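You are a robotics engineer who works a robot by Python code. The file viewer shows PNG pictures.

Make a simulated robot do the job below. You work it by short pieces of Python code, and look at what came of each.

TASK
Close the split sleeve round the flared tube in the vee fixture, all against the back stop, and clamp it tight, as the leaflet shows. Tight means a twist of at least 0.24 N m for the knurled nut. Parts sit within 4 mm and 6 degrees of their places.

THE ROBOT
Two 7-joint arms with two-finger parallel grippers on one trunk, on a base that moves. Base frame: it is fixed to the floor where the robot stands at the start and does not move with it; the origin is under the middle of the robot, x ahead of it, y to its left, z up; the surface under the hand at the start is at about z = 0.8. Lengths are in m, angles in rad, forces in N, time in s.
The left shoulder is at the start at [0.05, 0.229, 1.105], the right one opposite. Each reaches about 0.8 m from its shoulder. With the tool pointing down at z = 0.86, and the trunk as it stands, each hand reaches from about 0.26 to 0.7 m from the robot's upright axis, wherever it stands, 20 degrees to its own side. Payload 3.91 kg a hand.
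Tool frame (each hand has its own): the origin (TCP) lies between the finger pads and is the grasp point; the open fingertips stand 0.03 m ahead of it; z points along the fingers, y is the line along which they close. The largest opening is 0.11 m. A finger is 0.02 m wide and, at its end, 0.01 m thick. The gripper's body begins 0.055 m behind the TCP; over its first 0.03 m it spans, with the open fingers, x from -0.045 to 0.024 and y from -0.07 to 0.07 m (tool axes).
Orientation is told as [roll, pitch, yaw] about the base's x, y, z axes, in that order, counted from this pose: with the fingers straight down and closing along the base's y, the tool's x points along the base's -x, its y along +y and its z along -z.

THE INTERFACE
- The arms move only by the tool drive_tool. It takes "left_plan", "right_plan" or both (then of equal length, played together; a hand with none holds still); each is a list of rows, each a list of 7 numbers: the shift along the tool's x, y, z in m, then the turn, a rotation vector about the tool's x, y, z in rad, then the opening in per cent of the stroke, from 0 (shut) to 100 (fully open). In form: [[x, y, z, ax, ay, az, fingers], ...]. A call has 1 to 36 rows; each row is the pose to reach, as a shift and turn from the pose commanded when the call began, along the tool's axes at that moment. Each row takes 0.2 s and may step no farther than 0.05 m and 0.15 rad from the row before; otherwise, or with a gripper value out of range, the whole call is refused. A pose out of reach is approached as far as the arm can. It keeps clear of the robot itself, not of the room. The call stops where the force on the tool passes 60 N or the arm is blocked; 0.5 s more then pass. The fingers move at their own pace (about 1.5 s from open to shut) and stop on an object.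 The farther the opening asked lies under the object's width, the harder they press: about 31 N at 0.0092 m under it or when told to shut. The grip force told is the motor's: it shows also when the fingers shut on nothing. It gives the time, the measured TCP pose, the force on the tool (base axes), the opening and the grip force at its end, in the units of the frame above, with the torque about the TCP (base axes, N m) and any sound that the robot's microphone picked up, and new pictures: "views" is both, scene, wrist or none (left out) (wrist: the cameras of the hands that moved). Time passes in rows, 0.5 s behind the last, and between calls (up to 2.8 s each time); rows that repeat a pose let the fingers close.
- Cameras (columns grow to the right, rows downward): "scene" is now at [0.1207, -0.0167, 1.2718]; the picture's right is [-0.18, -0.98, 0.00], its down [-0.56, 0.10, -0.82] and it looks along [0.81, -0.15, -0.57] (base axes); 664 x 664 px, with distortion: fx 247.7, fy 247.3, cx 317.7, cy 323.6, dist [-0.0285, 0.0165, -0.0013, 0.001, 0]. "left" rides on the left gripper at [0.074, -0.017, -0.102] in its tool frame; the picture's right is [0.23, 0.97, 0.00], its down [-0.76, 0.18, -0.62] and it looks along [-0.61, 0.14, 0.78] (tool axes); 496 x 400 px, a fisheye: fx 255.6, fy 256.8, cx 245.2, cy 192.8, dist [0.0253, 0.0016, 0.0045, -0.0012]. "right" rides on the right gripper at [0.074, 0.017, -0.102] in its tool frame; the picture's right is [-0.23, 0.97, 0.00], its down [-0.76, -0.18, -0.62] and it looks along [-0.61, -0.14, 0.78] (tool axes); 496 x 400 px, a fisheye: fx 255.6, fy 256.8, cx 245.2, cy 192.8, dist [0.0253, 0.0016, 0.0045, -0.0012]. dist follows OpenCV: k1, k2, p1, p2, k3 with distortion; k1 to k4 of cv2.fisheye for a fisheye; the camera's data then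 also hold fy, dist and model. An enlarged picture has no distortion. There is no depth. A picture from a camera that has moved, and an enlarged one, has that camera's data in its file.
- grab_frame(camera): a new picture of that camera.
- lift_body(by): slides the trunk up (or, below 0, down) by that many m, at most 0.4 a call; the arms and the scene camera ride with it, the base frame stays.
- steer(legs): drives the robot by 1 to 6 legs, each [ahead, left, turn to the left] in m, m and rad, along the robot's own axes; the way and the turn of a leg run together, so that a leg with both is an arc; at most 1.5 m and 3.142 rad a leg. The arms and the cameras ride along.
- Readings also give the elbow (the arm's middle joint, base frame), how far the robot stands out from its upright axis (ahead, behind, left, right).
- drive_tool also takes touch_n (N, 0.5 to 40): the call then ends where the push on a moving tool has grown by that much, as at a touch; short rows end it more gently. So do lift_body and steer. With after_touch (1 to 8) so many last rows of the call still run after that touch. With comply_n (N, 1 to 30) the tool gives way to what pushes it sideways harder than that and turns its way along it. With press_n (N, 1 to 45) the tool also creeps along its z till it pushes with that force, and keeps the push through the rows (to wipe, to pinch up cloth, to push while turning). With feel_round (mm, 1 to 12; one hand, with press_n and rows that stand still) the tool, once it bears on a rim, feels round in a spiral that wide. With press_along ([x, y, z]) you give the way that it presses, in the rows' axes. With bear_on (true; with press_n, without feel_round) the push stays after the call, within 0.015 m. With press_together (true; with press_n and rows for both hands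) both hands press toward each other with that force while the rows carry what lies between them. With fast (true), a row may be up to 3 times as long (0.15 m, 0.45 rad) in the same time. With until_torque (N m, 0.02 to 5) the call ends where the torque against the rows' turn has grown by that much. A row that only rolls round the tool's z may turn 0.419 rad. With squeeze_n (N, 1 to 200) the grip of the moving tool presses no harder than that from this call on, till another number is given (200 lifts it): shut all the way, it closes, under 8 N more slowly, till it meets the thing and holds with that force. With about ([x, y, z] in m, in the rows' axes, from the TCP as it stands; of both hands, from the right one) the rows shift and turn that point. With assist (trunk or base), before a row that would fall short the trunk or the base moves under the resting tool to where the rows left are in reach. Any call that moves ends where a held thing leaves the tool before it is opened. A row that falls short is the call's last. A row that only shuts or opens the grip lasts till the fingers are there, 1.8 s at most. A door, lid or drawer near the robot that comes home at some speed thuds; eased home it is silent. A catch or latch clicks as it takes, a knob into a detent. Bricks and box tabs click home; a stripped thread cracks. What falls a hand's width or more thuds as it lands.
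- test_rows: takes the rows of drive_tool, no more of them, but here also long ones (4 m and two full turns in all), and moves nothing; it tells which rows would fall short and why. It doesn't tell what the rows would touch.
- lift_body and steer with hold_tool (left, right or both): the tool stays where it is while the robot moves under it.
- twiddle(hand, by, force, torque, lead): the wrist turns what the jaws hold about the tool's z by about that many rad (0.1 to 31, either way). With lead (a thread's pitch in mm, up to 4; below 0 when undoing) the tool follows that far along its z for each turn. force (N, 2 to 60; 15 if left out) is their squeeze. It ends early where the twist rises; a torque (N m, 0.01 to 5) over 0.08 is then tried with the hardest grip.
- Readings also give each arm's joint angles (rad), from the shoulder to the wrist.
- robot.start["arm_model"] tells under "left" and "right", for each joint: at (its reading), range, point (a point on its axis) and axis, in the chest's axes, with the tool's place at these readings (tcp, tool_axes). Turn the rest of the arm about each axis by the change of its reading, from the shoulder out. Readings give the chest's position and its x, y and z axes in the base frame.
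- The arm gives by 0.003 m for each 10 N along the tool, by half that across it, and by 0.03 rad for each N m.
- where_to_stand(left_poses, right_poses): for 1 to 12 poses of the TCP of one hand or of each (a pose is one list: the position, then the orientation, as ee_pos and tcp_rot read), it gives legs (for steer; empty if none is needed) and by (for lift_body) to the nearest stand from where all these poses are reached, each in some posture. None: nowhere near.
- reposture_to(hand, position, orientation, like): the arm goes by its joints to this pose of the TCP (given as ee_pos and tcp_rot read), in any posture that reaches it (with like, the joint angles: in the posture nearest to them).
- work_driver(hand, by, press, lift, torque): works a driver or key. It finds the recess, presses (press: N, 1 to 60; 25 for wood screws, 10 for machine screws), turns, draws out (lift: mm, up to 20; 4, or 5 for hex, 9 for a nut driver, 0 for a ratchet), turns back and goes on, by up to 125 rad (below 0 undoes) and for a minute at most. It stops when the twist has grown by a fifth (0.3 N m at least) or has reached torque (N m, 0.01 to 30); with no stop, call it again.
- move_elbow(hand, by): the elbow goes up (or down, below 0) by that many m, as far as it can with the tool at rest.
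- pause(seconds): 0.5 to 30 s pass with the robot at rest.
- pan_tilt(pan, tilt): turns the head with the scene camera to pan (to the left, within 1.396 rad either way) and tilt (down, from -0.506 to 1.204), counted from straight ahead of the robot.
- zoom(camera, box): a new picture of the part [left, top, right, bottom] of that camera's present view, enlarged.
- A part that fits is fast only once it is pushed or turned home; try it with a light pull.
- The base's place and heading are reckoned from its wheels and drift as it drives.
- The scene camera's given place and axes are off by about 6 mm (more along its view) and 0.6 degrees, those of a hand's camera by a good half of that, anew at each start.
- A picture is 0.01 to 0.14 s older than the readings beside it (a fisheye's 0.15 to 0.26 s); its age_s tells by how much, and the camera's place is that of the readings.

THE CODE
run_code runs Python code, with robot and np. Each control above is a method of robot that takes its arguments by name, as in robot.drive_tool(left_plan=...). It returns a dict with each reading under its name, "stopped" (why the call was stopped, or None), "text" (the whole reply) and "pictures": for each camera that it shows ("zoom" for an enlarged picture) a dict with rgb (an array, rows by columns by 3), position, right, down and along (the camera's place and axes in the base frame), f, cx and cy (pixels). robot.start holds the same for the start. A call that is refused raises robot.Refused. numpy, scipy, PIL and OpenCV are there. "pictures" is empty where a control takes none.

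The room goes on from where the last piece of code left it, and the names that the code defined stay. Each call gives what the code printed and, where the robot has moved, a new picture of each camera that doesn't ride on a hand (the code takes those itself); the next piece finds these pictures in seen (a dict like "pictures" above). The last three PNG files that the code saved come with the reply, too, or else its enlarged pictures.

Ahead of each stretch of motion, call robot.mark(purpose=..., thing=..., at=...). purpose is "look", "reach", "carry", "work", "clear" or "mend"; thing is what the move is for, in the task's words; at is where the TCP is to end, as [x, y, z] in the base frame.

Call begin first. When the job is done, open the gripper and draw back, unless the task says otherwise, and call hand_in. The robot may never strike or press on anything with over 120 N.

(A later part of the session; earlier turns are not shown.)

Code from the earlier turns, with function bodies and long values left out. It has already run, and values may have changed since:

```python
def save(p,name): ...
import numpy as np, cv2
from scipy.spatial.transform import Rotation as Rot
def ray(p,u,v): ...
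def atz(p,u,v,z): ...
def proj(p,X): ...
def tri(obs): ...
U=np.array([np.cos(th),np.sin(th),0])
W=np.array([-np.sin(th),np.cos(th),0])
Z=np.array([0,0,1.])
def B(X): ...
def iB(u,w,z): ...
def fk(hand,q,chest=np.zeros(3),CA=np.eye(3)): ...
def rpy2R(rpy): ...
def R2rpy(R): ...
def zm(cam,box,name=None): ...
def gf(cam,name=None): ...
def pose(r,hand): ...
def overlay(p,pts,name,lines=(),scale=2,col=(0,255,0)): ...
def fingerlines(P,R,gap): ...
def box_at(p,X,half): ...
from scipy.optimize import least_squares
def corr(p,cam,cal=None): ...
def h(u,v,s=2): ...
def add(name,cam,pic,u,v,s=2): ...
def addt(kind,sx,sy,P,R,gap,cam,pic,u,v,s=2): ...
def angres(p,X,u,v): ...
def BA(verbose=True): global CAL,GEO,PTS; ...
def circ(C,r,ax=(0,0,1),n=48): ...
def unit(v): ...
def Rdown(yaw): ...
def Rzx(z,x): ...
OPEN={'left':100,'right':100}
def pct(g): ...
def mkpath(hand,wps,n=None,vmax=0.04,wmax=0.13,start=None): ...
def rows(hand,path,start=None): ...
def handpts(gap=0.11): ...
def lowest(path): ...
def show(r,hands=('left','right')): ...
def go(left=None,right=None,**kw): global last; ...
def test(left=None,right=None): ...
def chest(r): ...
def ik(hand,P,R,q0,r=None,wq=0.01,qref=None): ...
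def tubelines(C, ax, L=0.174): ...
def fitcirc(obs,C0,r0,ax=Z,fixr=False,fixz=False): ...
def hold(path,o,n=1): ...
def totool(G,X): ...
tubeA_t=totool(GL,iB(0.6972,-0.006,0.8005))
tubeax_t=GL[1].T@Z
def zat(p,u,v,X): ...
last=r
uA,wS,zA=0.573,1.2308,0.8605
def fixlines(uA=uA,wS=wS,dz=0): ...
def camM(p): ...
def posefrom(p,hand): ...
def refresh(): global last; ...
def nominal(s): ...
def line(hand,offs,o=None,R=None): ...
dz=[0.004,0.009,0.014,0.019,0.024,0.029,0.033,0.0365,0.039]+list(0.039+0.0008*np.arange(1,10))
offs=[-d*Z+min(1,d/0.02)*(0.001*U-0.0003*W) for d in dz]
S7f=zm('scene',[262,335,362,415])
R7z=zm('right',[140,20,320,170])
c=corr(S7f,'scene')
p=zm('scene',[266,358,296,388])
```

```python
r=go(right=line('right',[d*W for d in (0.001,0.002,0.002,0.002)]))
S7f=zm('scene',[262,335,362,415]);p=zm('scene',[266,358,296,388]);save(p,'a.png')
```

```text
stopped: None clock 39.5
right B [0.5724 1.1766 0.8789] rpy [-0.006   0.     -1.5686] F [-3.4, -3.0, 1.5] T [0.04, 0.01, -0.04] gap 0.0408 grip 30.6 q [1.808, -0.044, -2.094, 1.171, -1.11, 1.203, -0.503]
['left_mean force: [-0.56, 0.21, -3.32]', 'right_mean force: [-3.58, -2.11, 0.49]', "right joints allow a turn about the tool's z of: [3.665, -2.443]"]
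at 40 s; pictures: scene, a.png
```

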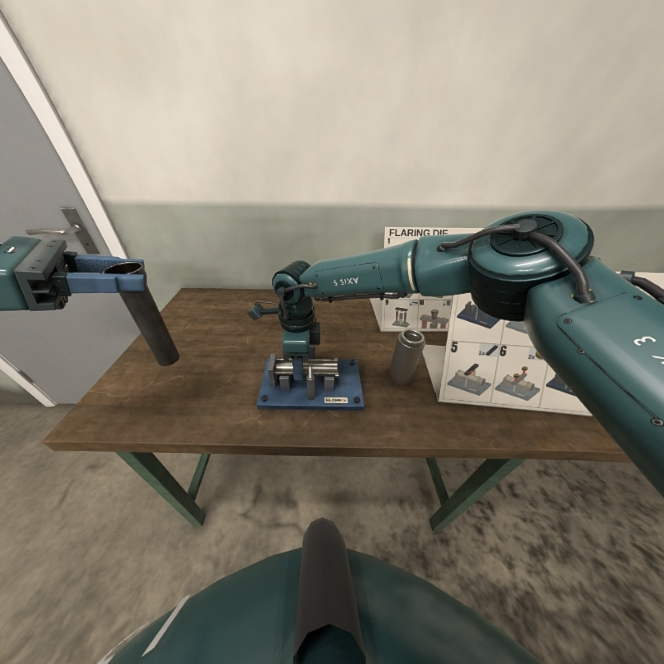

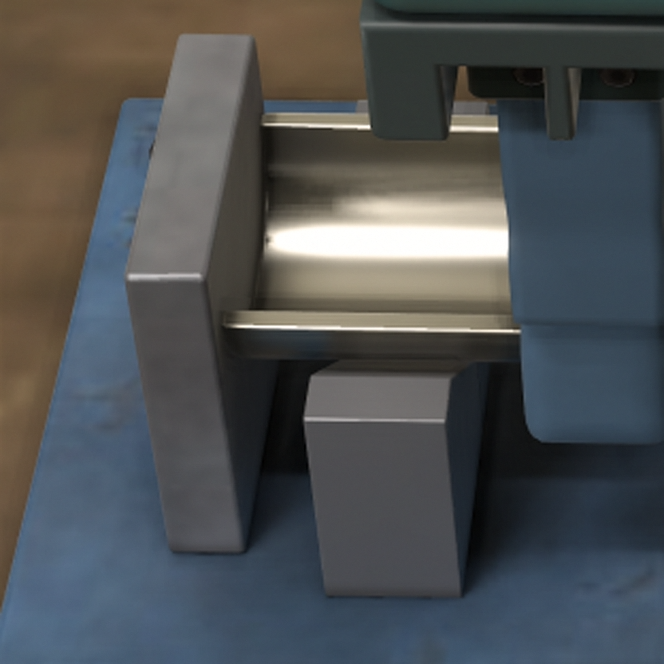

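```python
P0,R0_=pose(last,'right')
robot.mark(purpose='clear',thing='lower sleeve half',at=iB(0.48,0.80,1.10).tolist())
OPEN['right']=48
pr=[(P0,R0_,48)]+mkpath('right',[(P0+0.075*Z,R0_,48),(iB(0.55,1.09,1.03),Rdown(-1.2),52),(iB(0.48,0.80,1.10),Rdown(0),58)],n=17)
test(right=pr);print(lowest(pr))
r=go(right=pr)
S8f=zm('scene',[262,335,362,415]); overlay(S8f,[],'b.png')
```

```text
every row is in reach
[[0.61, 1.167, 0.849], [0.61, 1.167, 0.861], [0.61, 1.167, 0.889], [0.61, 1.167, 0.924], [0.607, 1.157, 0.953], [0.6, 1.128, 0.979], [0.592, 1.098, 0.998], [0.523, 1.043, 1.01], [0.518, 1.012, 1.021], [0.514, 0.981, 1.032], [0.51, 0.95, 1.041], [0.506, 0.92, 1.049], [0.503, 0.889, 1.056], [0.5, 0.858, 1.062], [0.496, 0.828, 1.066], [0.493, 0.798, 1.069], [0.491, 0.777, 1.07], [0.49, 0.768, 1.07]]
stopped: None clock 44.4
right B [0.4805 0.8019 1.0991] rpy [ 0.006  -0.006   0.0014] F [-0.1, 0.5, -0.3] T [0.0, 0.0, 0.0] gap 0.064 grip 0.0 q [2.246, 1.126, -1.829, 1.787, -1.213, 1.85, -2.457]
["right joints allow a turn about the tool's z of: [5.585, -0.524]"]
at 44 s; pictures: scene, b.png
```

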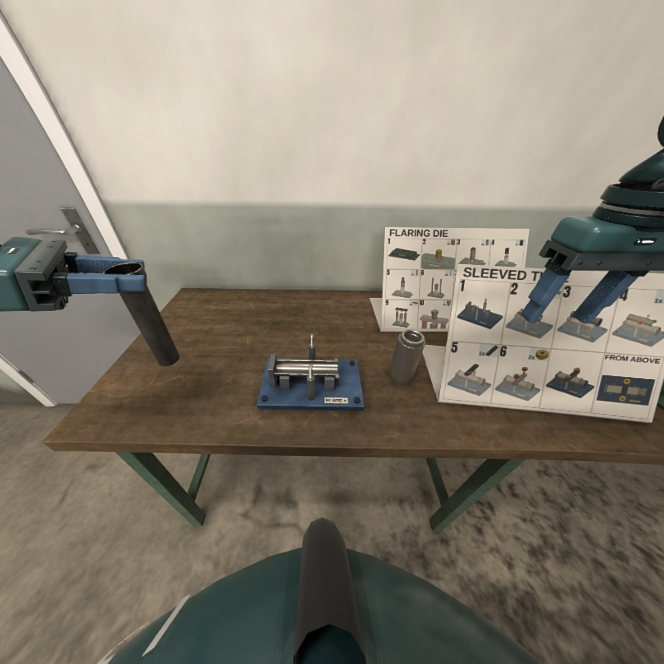

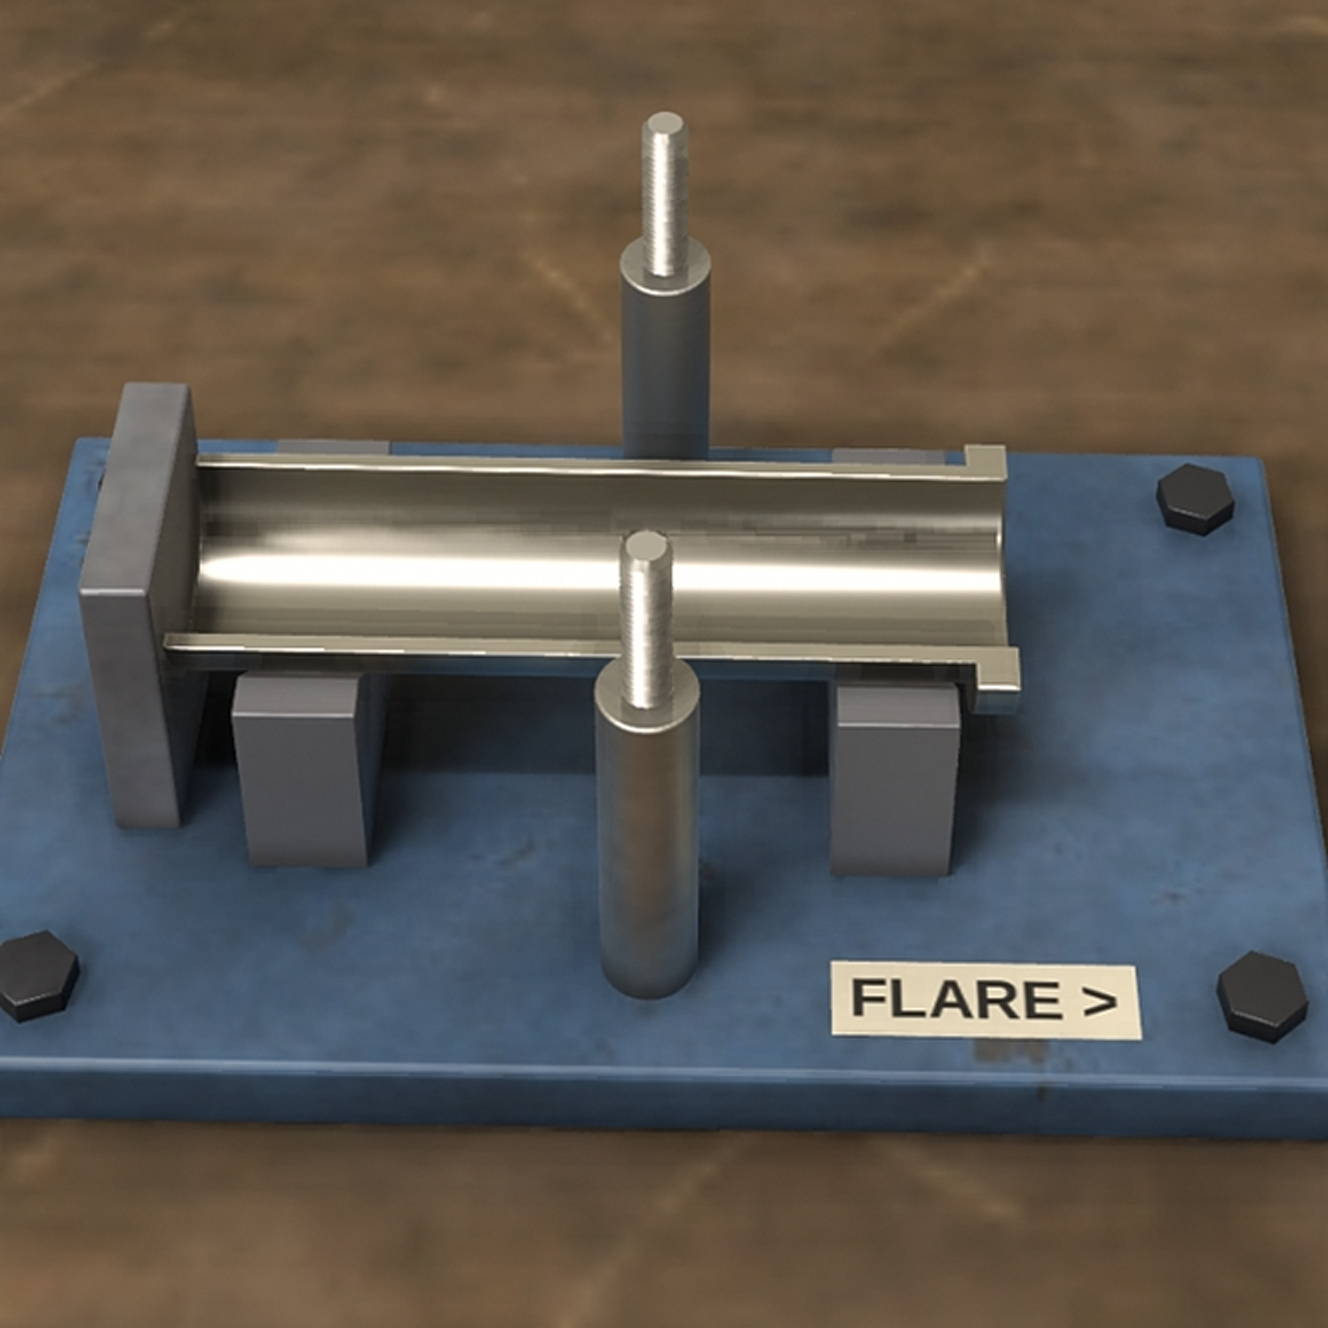

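```python
def onrim(p,u,v,R,side,uA_,zA_):
    o,d=ray(p,u,v);o=B(o);d=B(d)
    a=d[0]**2+d[2]**2;b=2*((o[0]-uA_)*d[0]+(o[2]-zA_)*d[2]);cc=(o[0]-uA_)**2+(o[2]-zA_)**2-R*R
    D=b*b-4*a*cc
    if D<0: return None
    t=(-b+(-1 if side<0 else 1)*np.sqrt(D))/(2*a);X=o+t*d
    return X,np.degrees(np.arctan2(X[2]-zA_,abs(X[0]-uA_)))
S8a=zm('scene',[322,352,348,384]);save(S8a,'a.png')
c=corr(S8f,'scene')
for zz in (0.8595,0.860,0.8605,0.861):
    print(zz,onrim(c,*h(1021,689),0.026,-1,uA,zz),onrim(c,*h(1005,446),0.026,1,uA,zz))
for n,(u,v,z) in dict(v2nOut=(958,727,.8545),v2fOut=(943,451,.8545),v2fOutL=(833,449,.8545),v2nOutL=(838,725,.8545),stopN=(149,591,.8745),stopF=(187,383,.8745)).items(): print(n,B(atz(c,*h(u,v),z)))
```

```text
0.8595 (array([0.5471, 1.0898, 0.8576]), np.float64(-4.113537760126913)) (array([0.599 , 1.0898, 0.8608]), np.float64(2.8980489138077172))
0.86 (array([0.5471, 1.0898, 0.8576]), np.float64(-5.3369041046394825)) (array([0.599 , 1.0898, 0.8608]), np.float64(1.7482689801416256))
0.8605 (array([0.5472, 1.0898, 0.8575]), np.float64(-6.598307536721504)) (array([0.599 , 1.0898, 0.8608]), np.float64(0.6226977765296632))
0.861 (array([0.5472, 1.0898, 0.8574]), np.float64(-7.9022091063585105)) (array([0.599 , 1.0898, 0.8608]), np.float64(-0.48054141855804716))
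v2nOut [0.5416 1.1002 0.8545]
v2fOut [0.6037 1.1002 0.8545]
v2fOutL [0.6038 1.1196 0.8545]
v2nOutL [0.5416 1.1196 0.8545]
stopN [0.5498 1.2305 0.8745]
stopF [0.5972 1.2313 0.8745]
at 44 s; pictures: a.png
```

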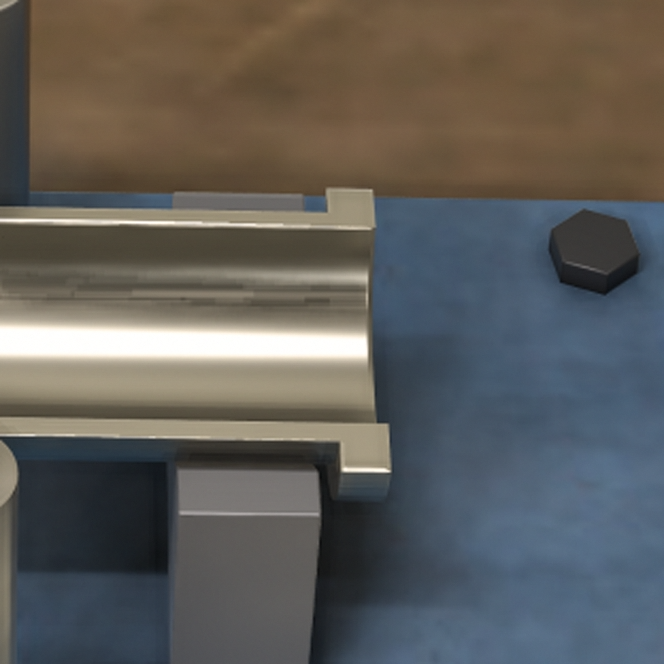

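```python
refresh()
P,R=pose(last,'left')
def tl_(P,R): return tubelines(P+R@tubeA_t,R@tubeax_t)
Sx=zm('scene',[80,245,200,375]);overlay(corr(Sx,'scene'),[],'a.png',tl_(P,R))
# final tube orientation: flare toward -W, closing axis level
def Rtube(droop=0):
    a=unit(tubeax_t*[1,0,1]); y=np.array([0,1.,0]); Mt=np.stack([a,y,np.cross(a,y)],1)
    ax=-W*np.cos(droop)+Z*np.sin(droop); Mw=np.stack([ax,-U,np.cross(ax,-U)],1); return Mw@Mt.T
RT=Rtube(); print(B(RT[:,0]),B(RT[:,1]),B(RT[:,2]))
PT=iB(uA,wS,0.8595)-RT@tubeA_t; print(B(PT))
pl=mkpath('left',[(PT-0.006*W+0.17*Z,RT,0)],n=20)
test(left=pl+[(PT,RT,0)]);print([B(p+R_@tubeA_t).round(3).tolist() for p,R_,o in pl])
```

```text
left [0.4989 1.4122 1.1182] [-0.0107  1.3053  2.0917]
right [0.4786 0.8007 1.0975] [ 0.0041 -0.005   0.0034]
[-0.     -0.9664 -0.2569] [-1. -0.  0.] [-0.      0.2569 -0.9664]
[0.5741 1.0627 0.867 ]
every row is in reach
[[0.502, 1.404, 0.949], [0.502, 1.401, 0.946], [0.503, 1.395, 0.942], [0.504, 1.39, 0.941], [0.505, 1.384, 0.94], [0.507, 1.378, 0.941], [0.509, 1.371, 0.942], [0.512, 1.364, 0.945], [0.515, 1.356, 0.949], [0.519, 1.348, 0.954], [0.523, 1.338, 0.96], [0.528, 1.328, 0.967], [0.533, 1.317, 0.975], [0.538, 1.304, 0.983], [0.545, 1.291, 0.992], [0.551, 1.276, 1.001], [0.558, 1.26, 1.01], [0.565, 1.243, 1.02], [0.571, 1.23, 1.027], [0.573, 1.225, 1.029]]
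at 44 s; pictures: scene, a.png
```

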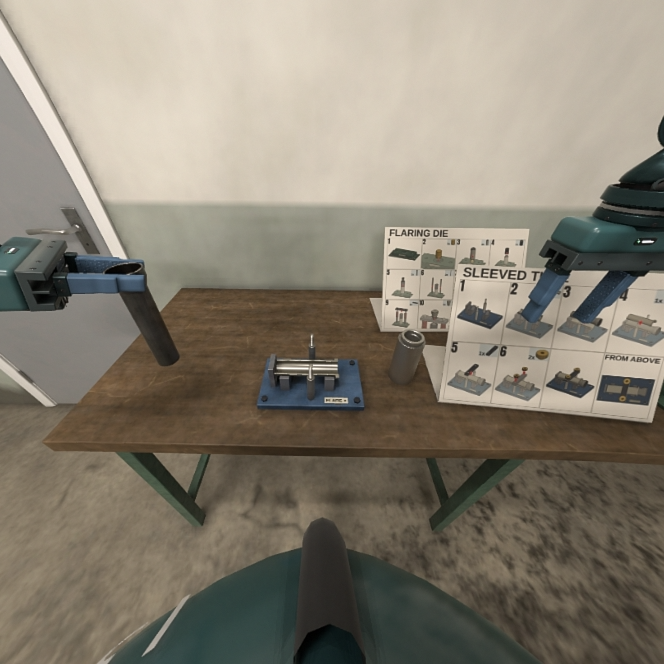

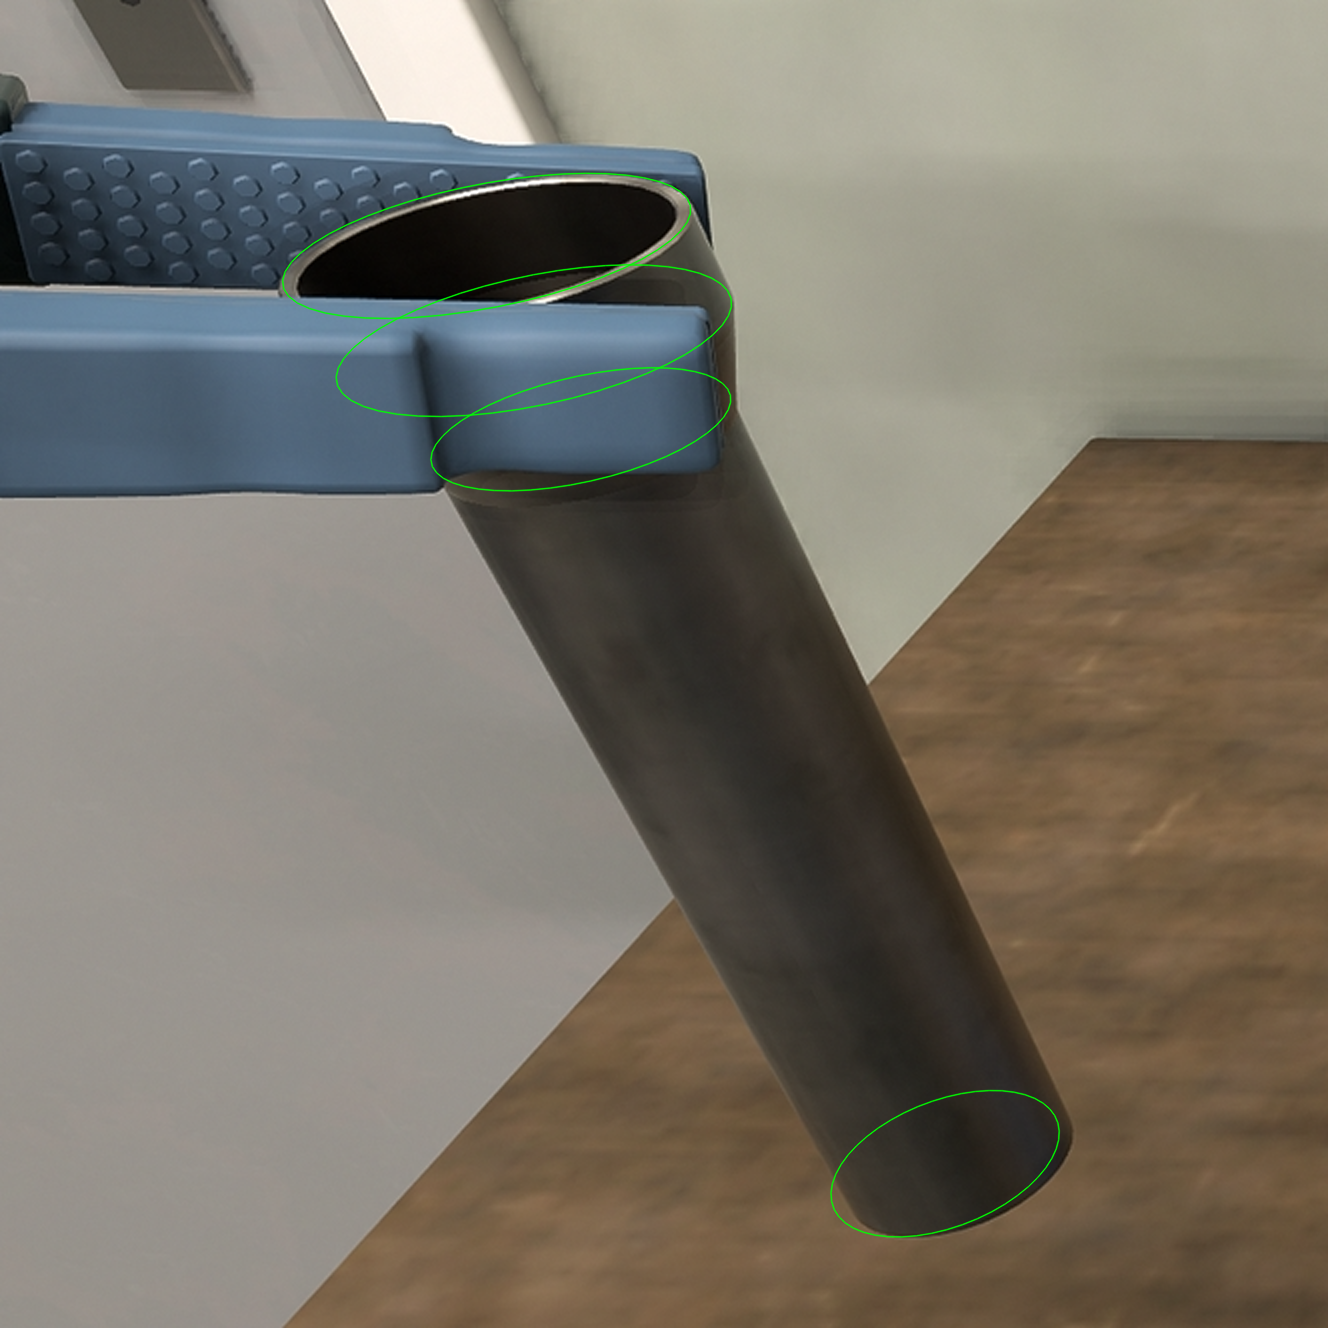

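```python
robot.mark(purpose='carry',thing='flared tube',at=PT.tolist())
pl=mkpath('left',[(PT-0.006*W+0.18*Z,RT,0)],n=21)
r=go(left=pl)
P,R=pose(last,'left')
Sx=zm('scene',[225,225,405,405]);overlay(corr(Sx,'scene'),[],'a.png',tl_(P,R))
L9=gf('left');overlay(corr(L9,'left'),[],'b.png',tl_(P,R)+fixlines())
```

```text
stopped: None clock 49.2
left B [0.5752 1.0566 1.0475] rpy [ 0.     -0.258   1.5724] F [-0.7, 0.4, -3.3] T [-0.13, 0.05, 0.02] gap 0.0459 grip 29.5 q [1.852, -0.347, -1.595, 0.618, -1.473, 1.923, -0.639]
["left joints allow a turn about the tool's z of: [2.269, -3.665]"]
at 49 s; pictures: scene, a.png, b.png
```

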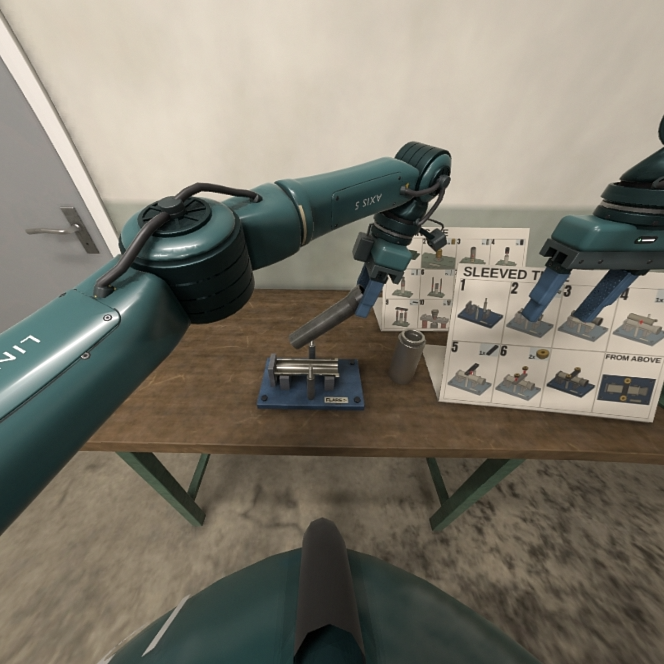

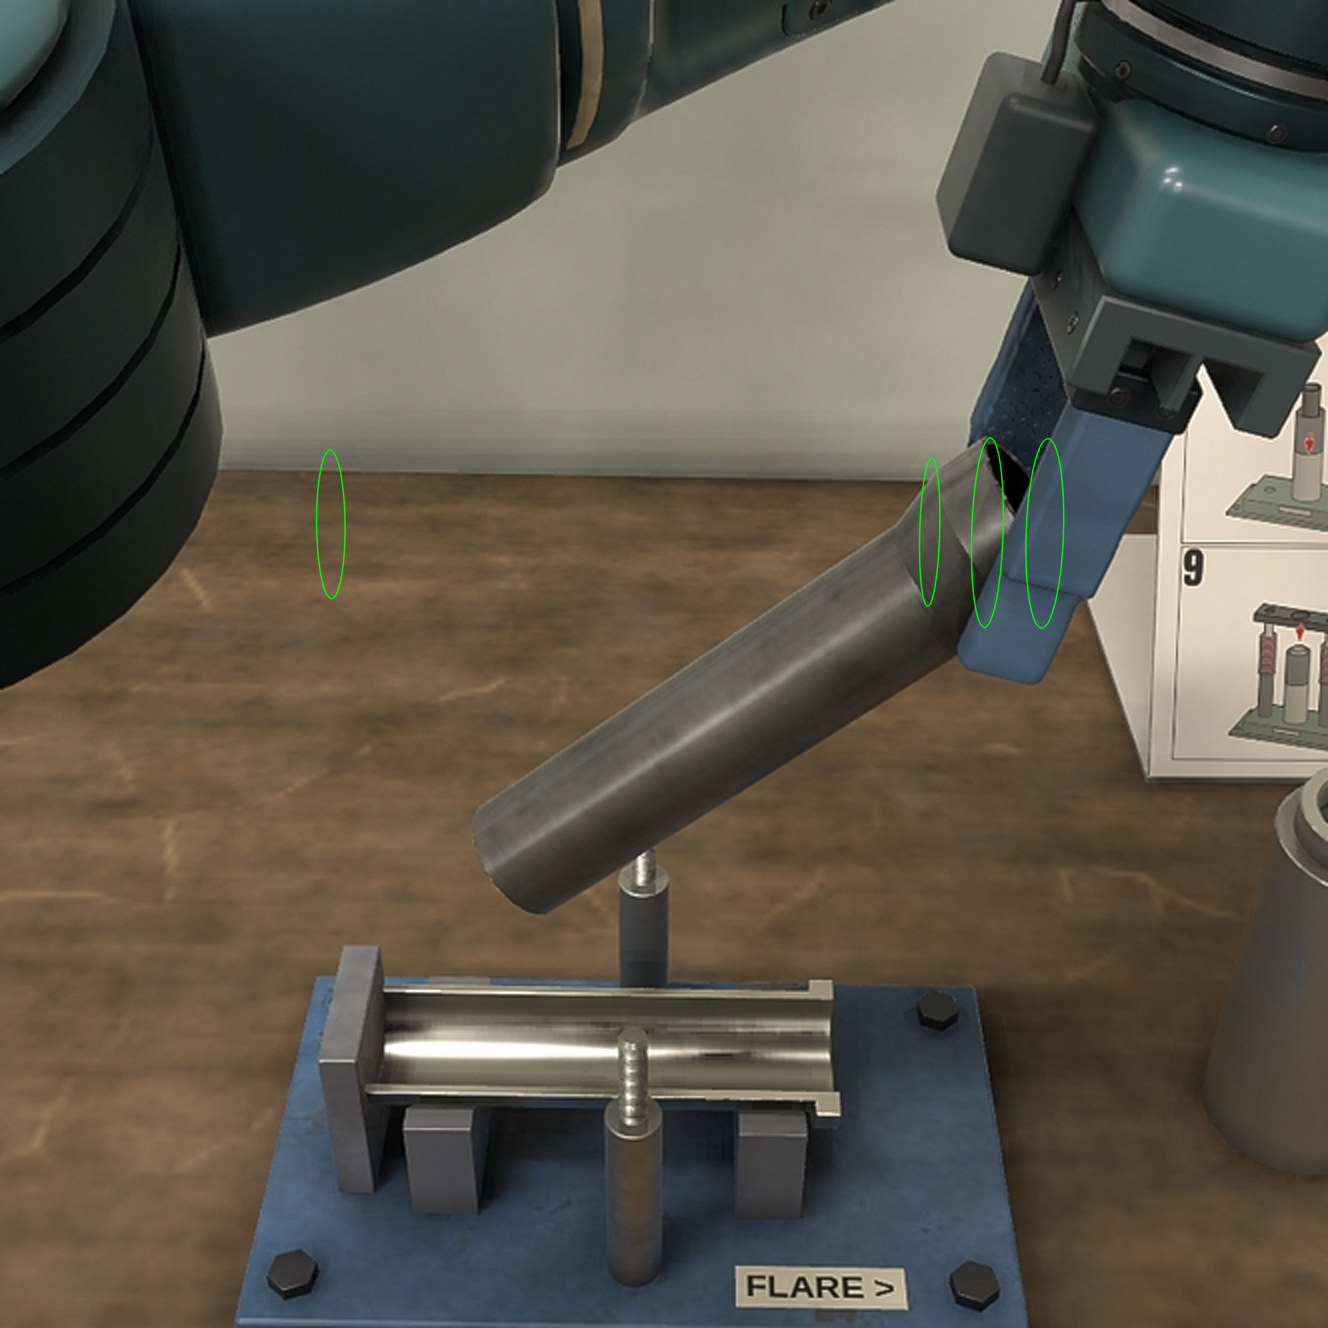

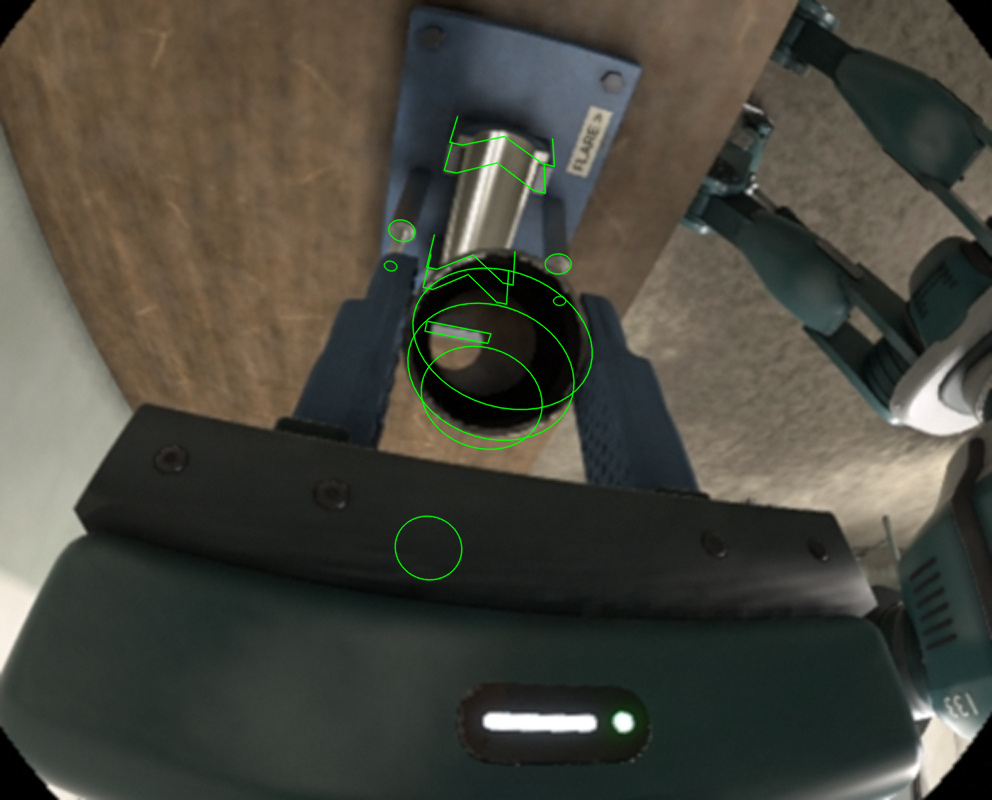

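```python
def raydist_line(p,u,v,A,ax):
    o,d=ray(p,*h(u,v));n=unit(np.cross(d,ax));return abs((o-A)@n)
def raydist_circ(p,u,v,C,ax,rad):
    o,d=ray(p,*h(u,v));X=circ(C,rad,ax,n=720)-o;return np.linalg.norm(np.cross(X,d),axis=1).min()
L9z=zm('left',[190,112,310,232]);overlay(L9z,[],'b.png')
cS=corr(Sx,'scene');cL=corr(L9,'left')
def tubepose(x):
    ax=unit(-W*np.cos(x[3])+Z*np.sin(x[3])+U*x[4]);F=iB(*x[:3]);return F-0.174*ax,ax,F
def f(x):
    A,ax,F=tubepose(x)
    r=[raydist_line(cS,u,v,A,ax)-0.018 for u,v in[(500,791),(890,528),(560,905),(950,661)]]
    r+=[raydist_circ(cS,u,v,A,ax,0.018) for u,v in[(473,835),(495,885),(540,913)]]
    r+=[raydist_circ(cS,u,v,F,ax,0.0235) for u,v in[(990,437)]]
    r+=[raydist_circ(cL,u,v,F,ax,0.0235) for u,v in[(492,248),(498,435),(404,340),(588,345)]]
    return np.array(r)
s=least_squares(f,[0.574,1.053,1.04,0.6,0],x_scale=[.001,.001,.001,.01,.01]);print(s.x,s.fun*1000)
A9,ax9,F9=tubepose(s.x);print('plain',B(A9),'flare in tool',totool((P,R),F9),'before',tubeA_t+0.174*tubeax_t)
overlay(cS,[],'a.png',tubelines(A9,ax9))
```

```text
[0.5768 1.0512 1.0436 0.6259 0.1468] [-0.1528  0.1698 -1.9558 -0.3645  0.1785  4.0216  4.5816  0.0501  0.0746  0.6789  1.0875  0.4933]
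plain [0.5516 1.1907 0.9428] flare in tool [ 0.0063 -0.0017  0.0024] before [0.0076 0.0006 0.0058]
at 49 s; pictures: b.png, a.png
```

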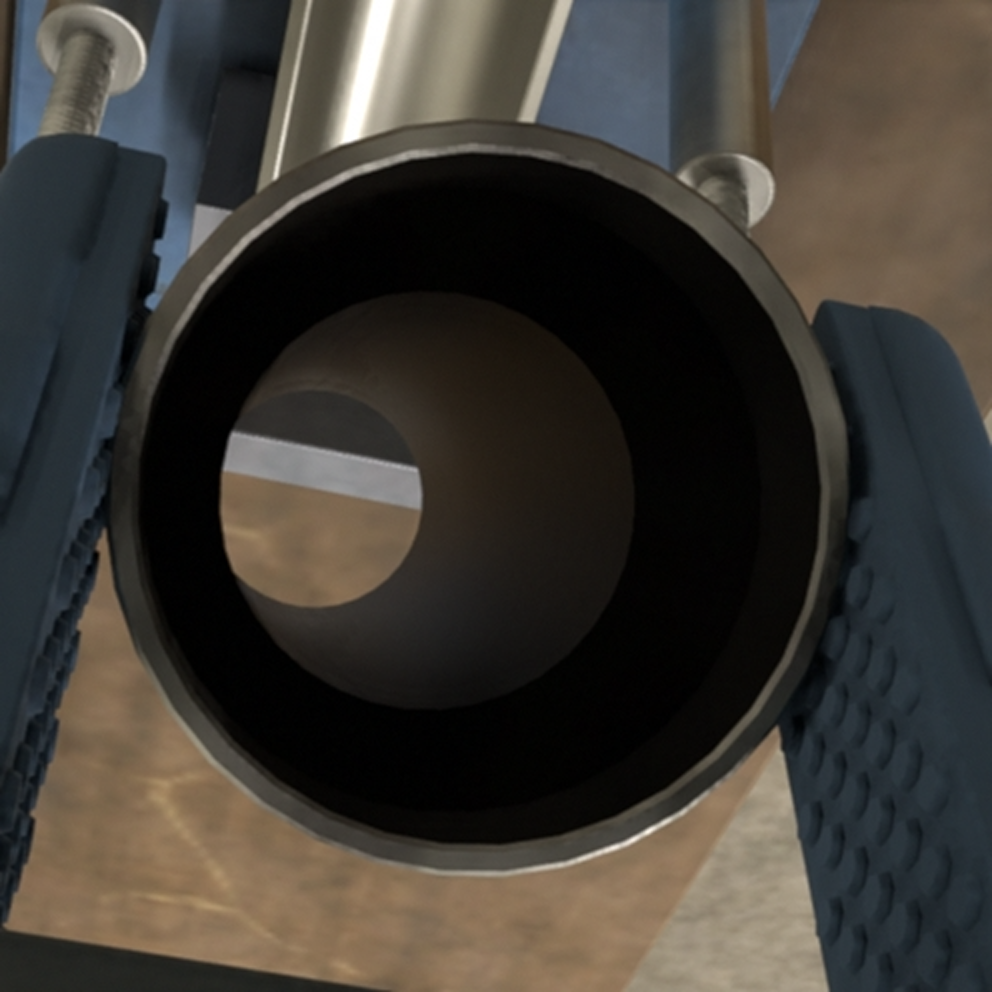

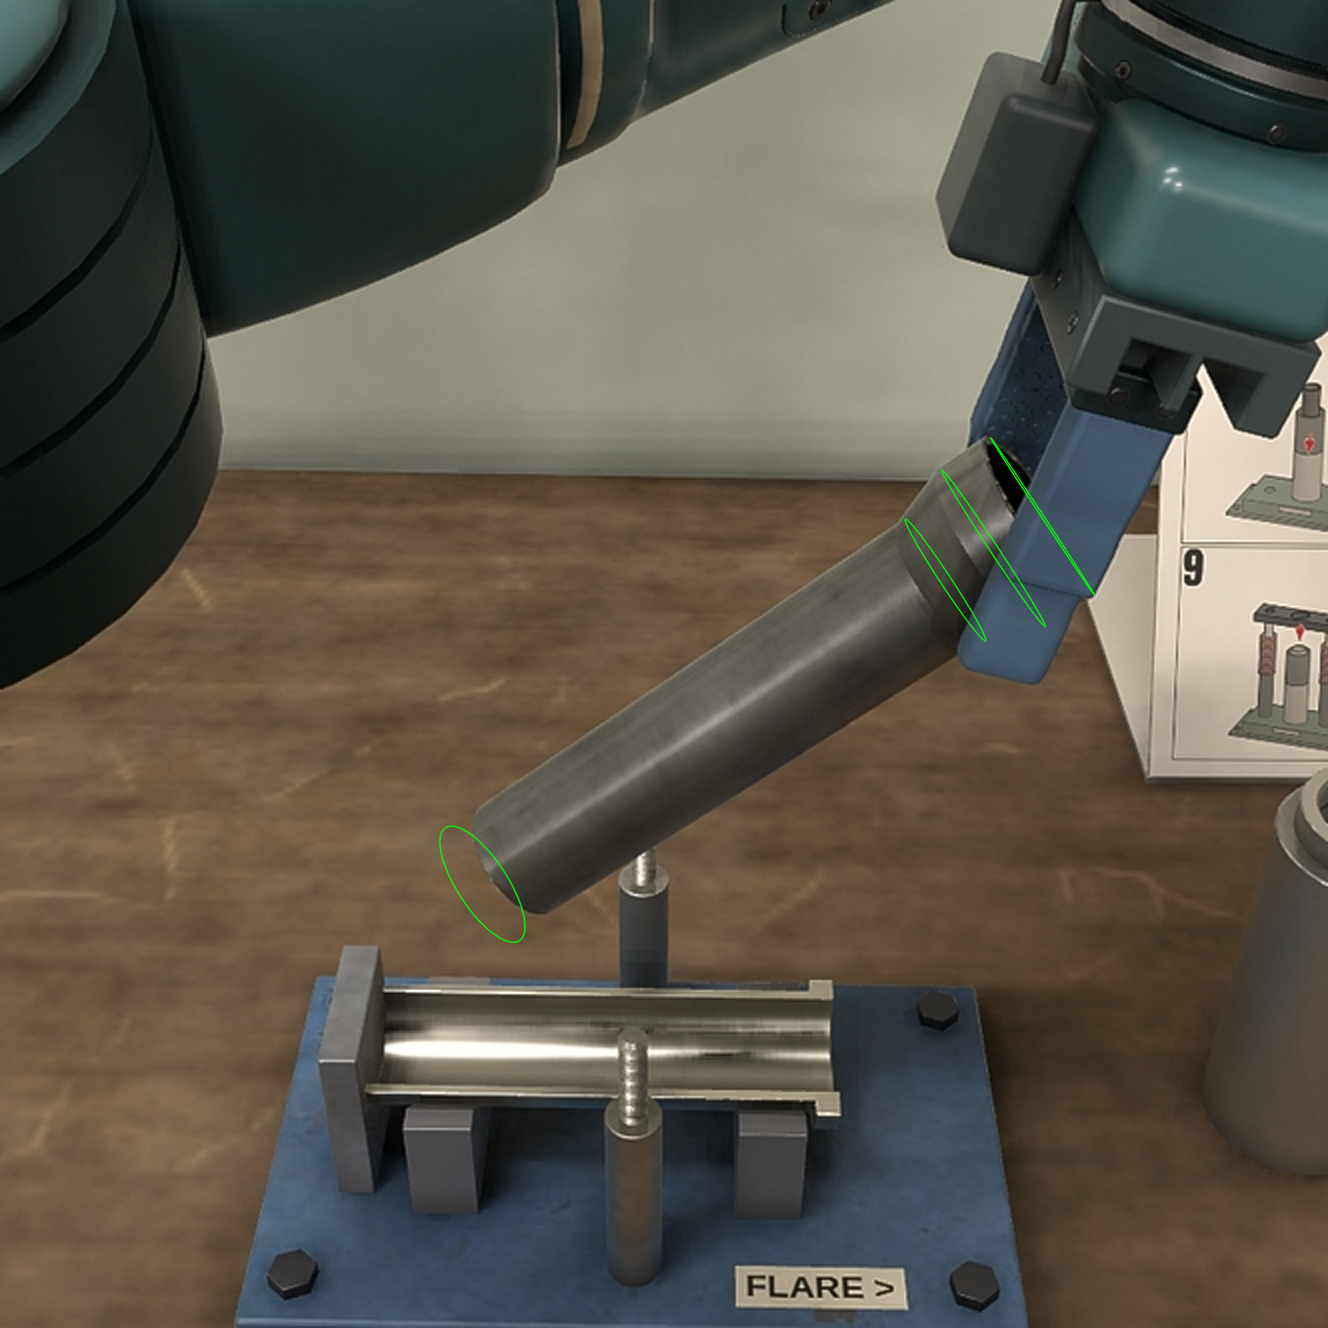

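```python
cLz=corr(L9z,'left')
def f(x):
    A,ax,F=tubepose(x)
    r=[raydist_line(cS,u,v,A,ax)-0.018 for u,v in[(500,791),(890,528),(560,905),(950,661)]]
    r+=[raydist_circ(cS,u,v,A,ax,0.018) for u,v in[(473,835),(495,885),(540,913)]]
    r+=[raydist_circ(cS,u,v,F,ax,0.0235) for u,v in[(990,437)]]
    r+=[raydist_circ(cLz,u,v,F,ax,0.0235) for u,v in[(480,120),(480,875),(108,490),(848,490)]]
    r+=[raydist_circ(cLz,u,v,A,ax,0.016) for u,v in[(320,391),(423,498),(315,608)]]
    return np.array(r)
best=min((least_squares(f,[0.575,1.052,1.043,a,0],x_scale=[.001,.001,.001,.01,.01]) for a in(0.62,0.68,0.74)),key=lambda s:s.cost);s=best;print(s.x,s.fun*1000)
A9,ax9,F9=tubepose(s.x);print('plain',B(A9),'flare in tool',totool((P,R),F9),'before',tubeA_t+0.174*tubeax_t)
overlay(cS,[],'a.png',tubelines(A9,ax9))
print(B(posefrom(L9,'left')[0]))
```

```text
[ 0.5757  1.0522  1.0435  0.7084 -0.0063] [-0.0868  0.2444  0.0853 -0.0117  0.1112  0.2658  0.1103  0.2142  0.1398  0.1822  0.273   0.0407  0.014   0.0315  0.0586]
plain [0.5768 1.1843 0.9303] flare in tool [ 0.0053 -0.0005  0.0027] before [0.0076 0.0006 0.0058]
[0.5752 1.0554 1.0479]
at 49 s; pictures: a.png
```

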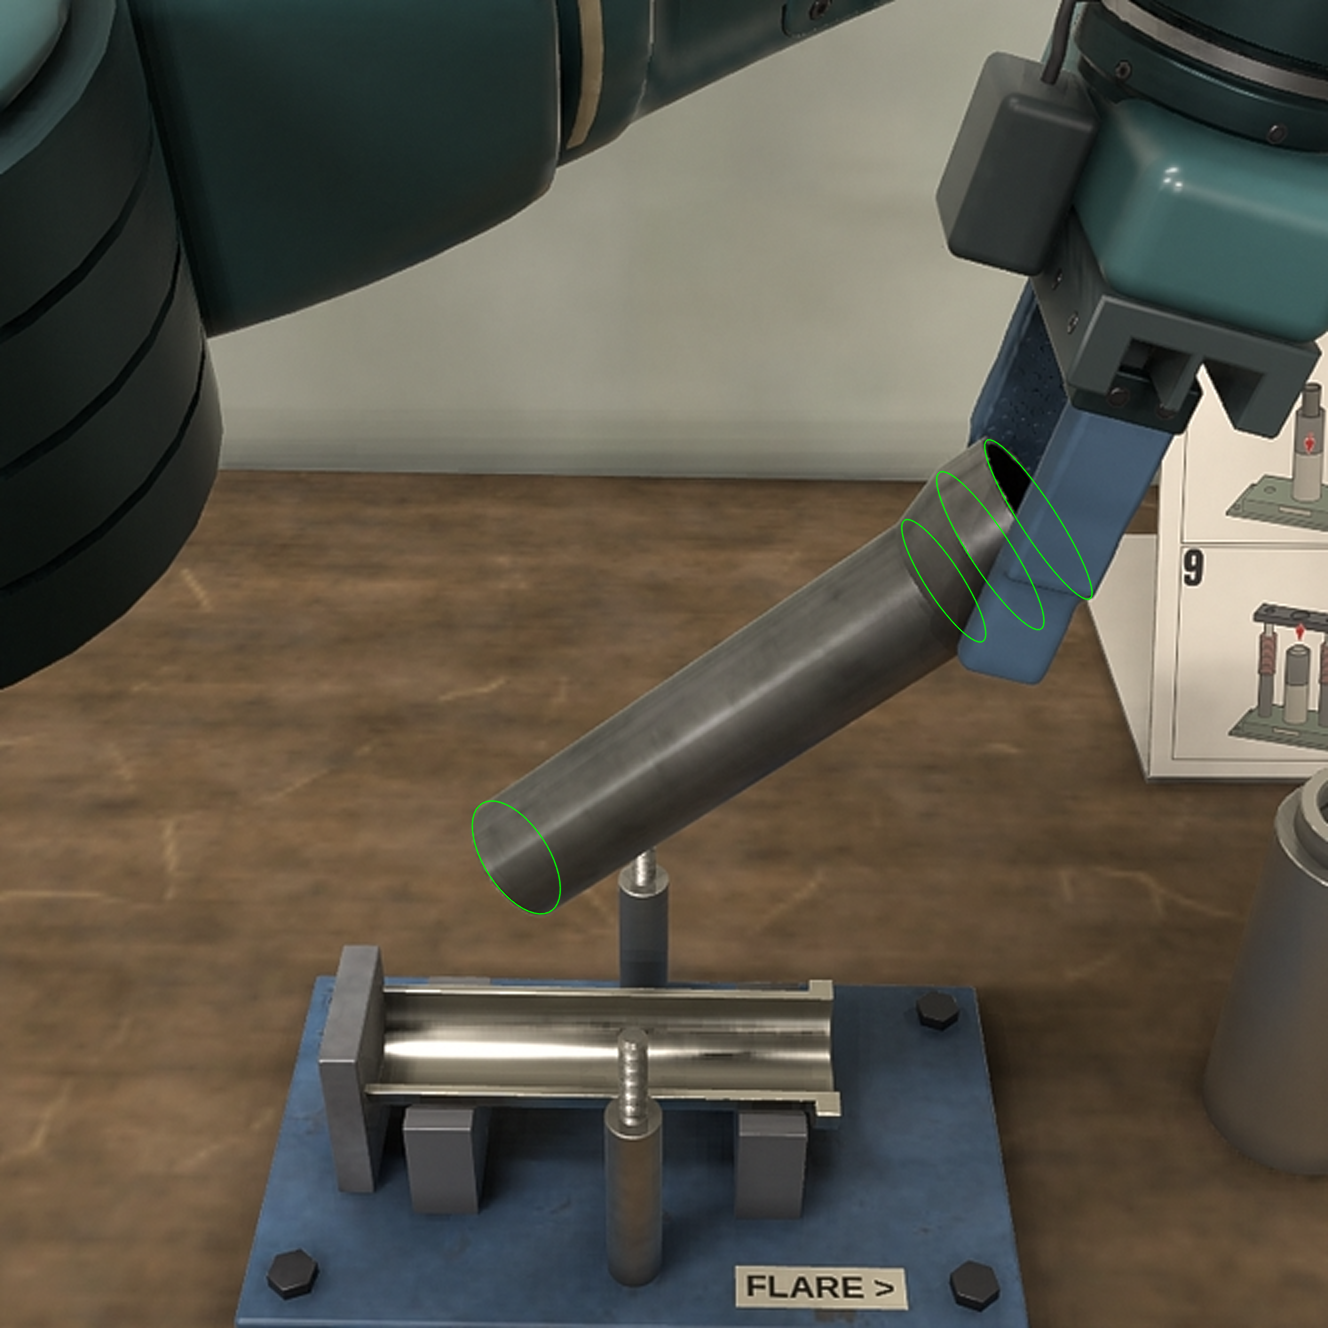

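```python
P,R=pose(last,'left')
Ry=Rot.from_rotvec([0,0,0.008]).as_matrix()
dE=Ry@(A9-P); print(B(dE))
E=iB(uA,wS-0.0145,0.859)
pl=mkpath('left',[(E+0.016*Z-dE,Ry@R,0)],n=7)
test(left=pl)
r=go(left=pl)
P,R=pose(last,'left')
Sx=zm('scene',[250,275,390,415]);overlay(corr(Sx,'scene'),[],'a.png',tubelines(P+dE,Ry@ax9))
L9z=zm('left',[180,100,320,240]);overlay(corr(L9z,'left'),[],'b.png',tubelines(P+dE,Ry@ax9)+[circ(P+dE,0.016,Ry@ax9)])
```

```text
[ 0.0006  0.1277 -0.1172]
every row is in reach
stopped: None clock 50.8
left B [0.5712 1.0864 0.9934] rpy [ 0.005  -0.258   1.5774] F [0.3, -1.0, -2.4] T [-0.19, 0.03, -0.03] gap 0.0459 grip 29.2 q [1.758, -0.168, -1.628, 0.925, -1.489, 1.841, -0.499]
["left joints allow a turn about the tool's z of: [2.443, -3.491]"]
at 51 s; pictures: scene, a.png, b.png
```

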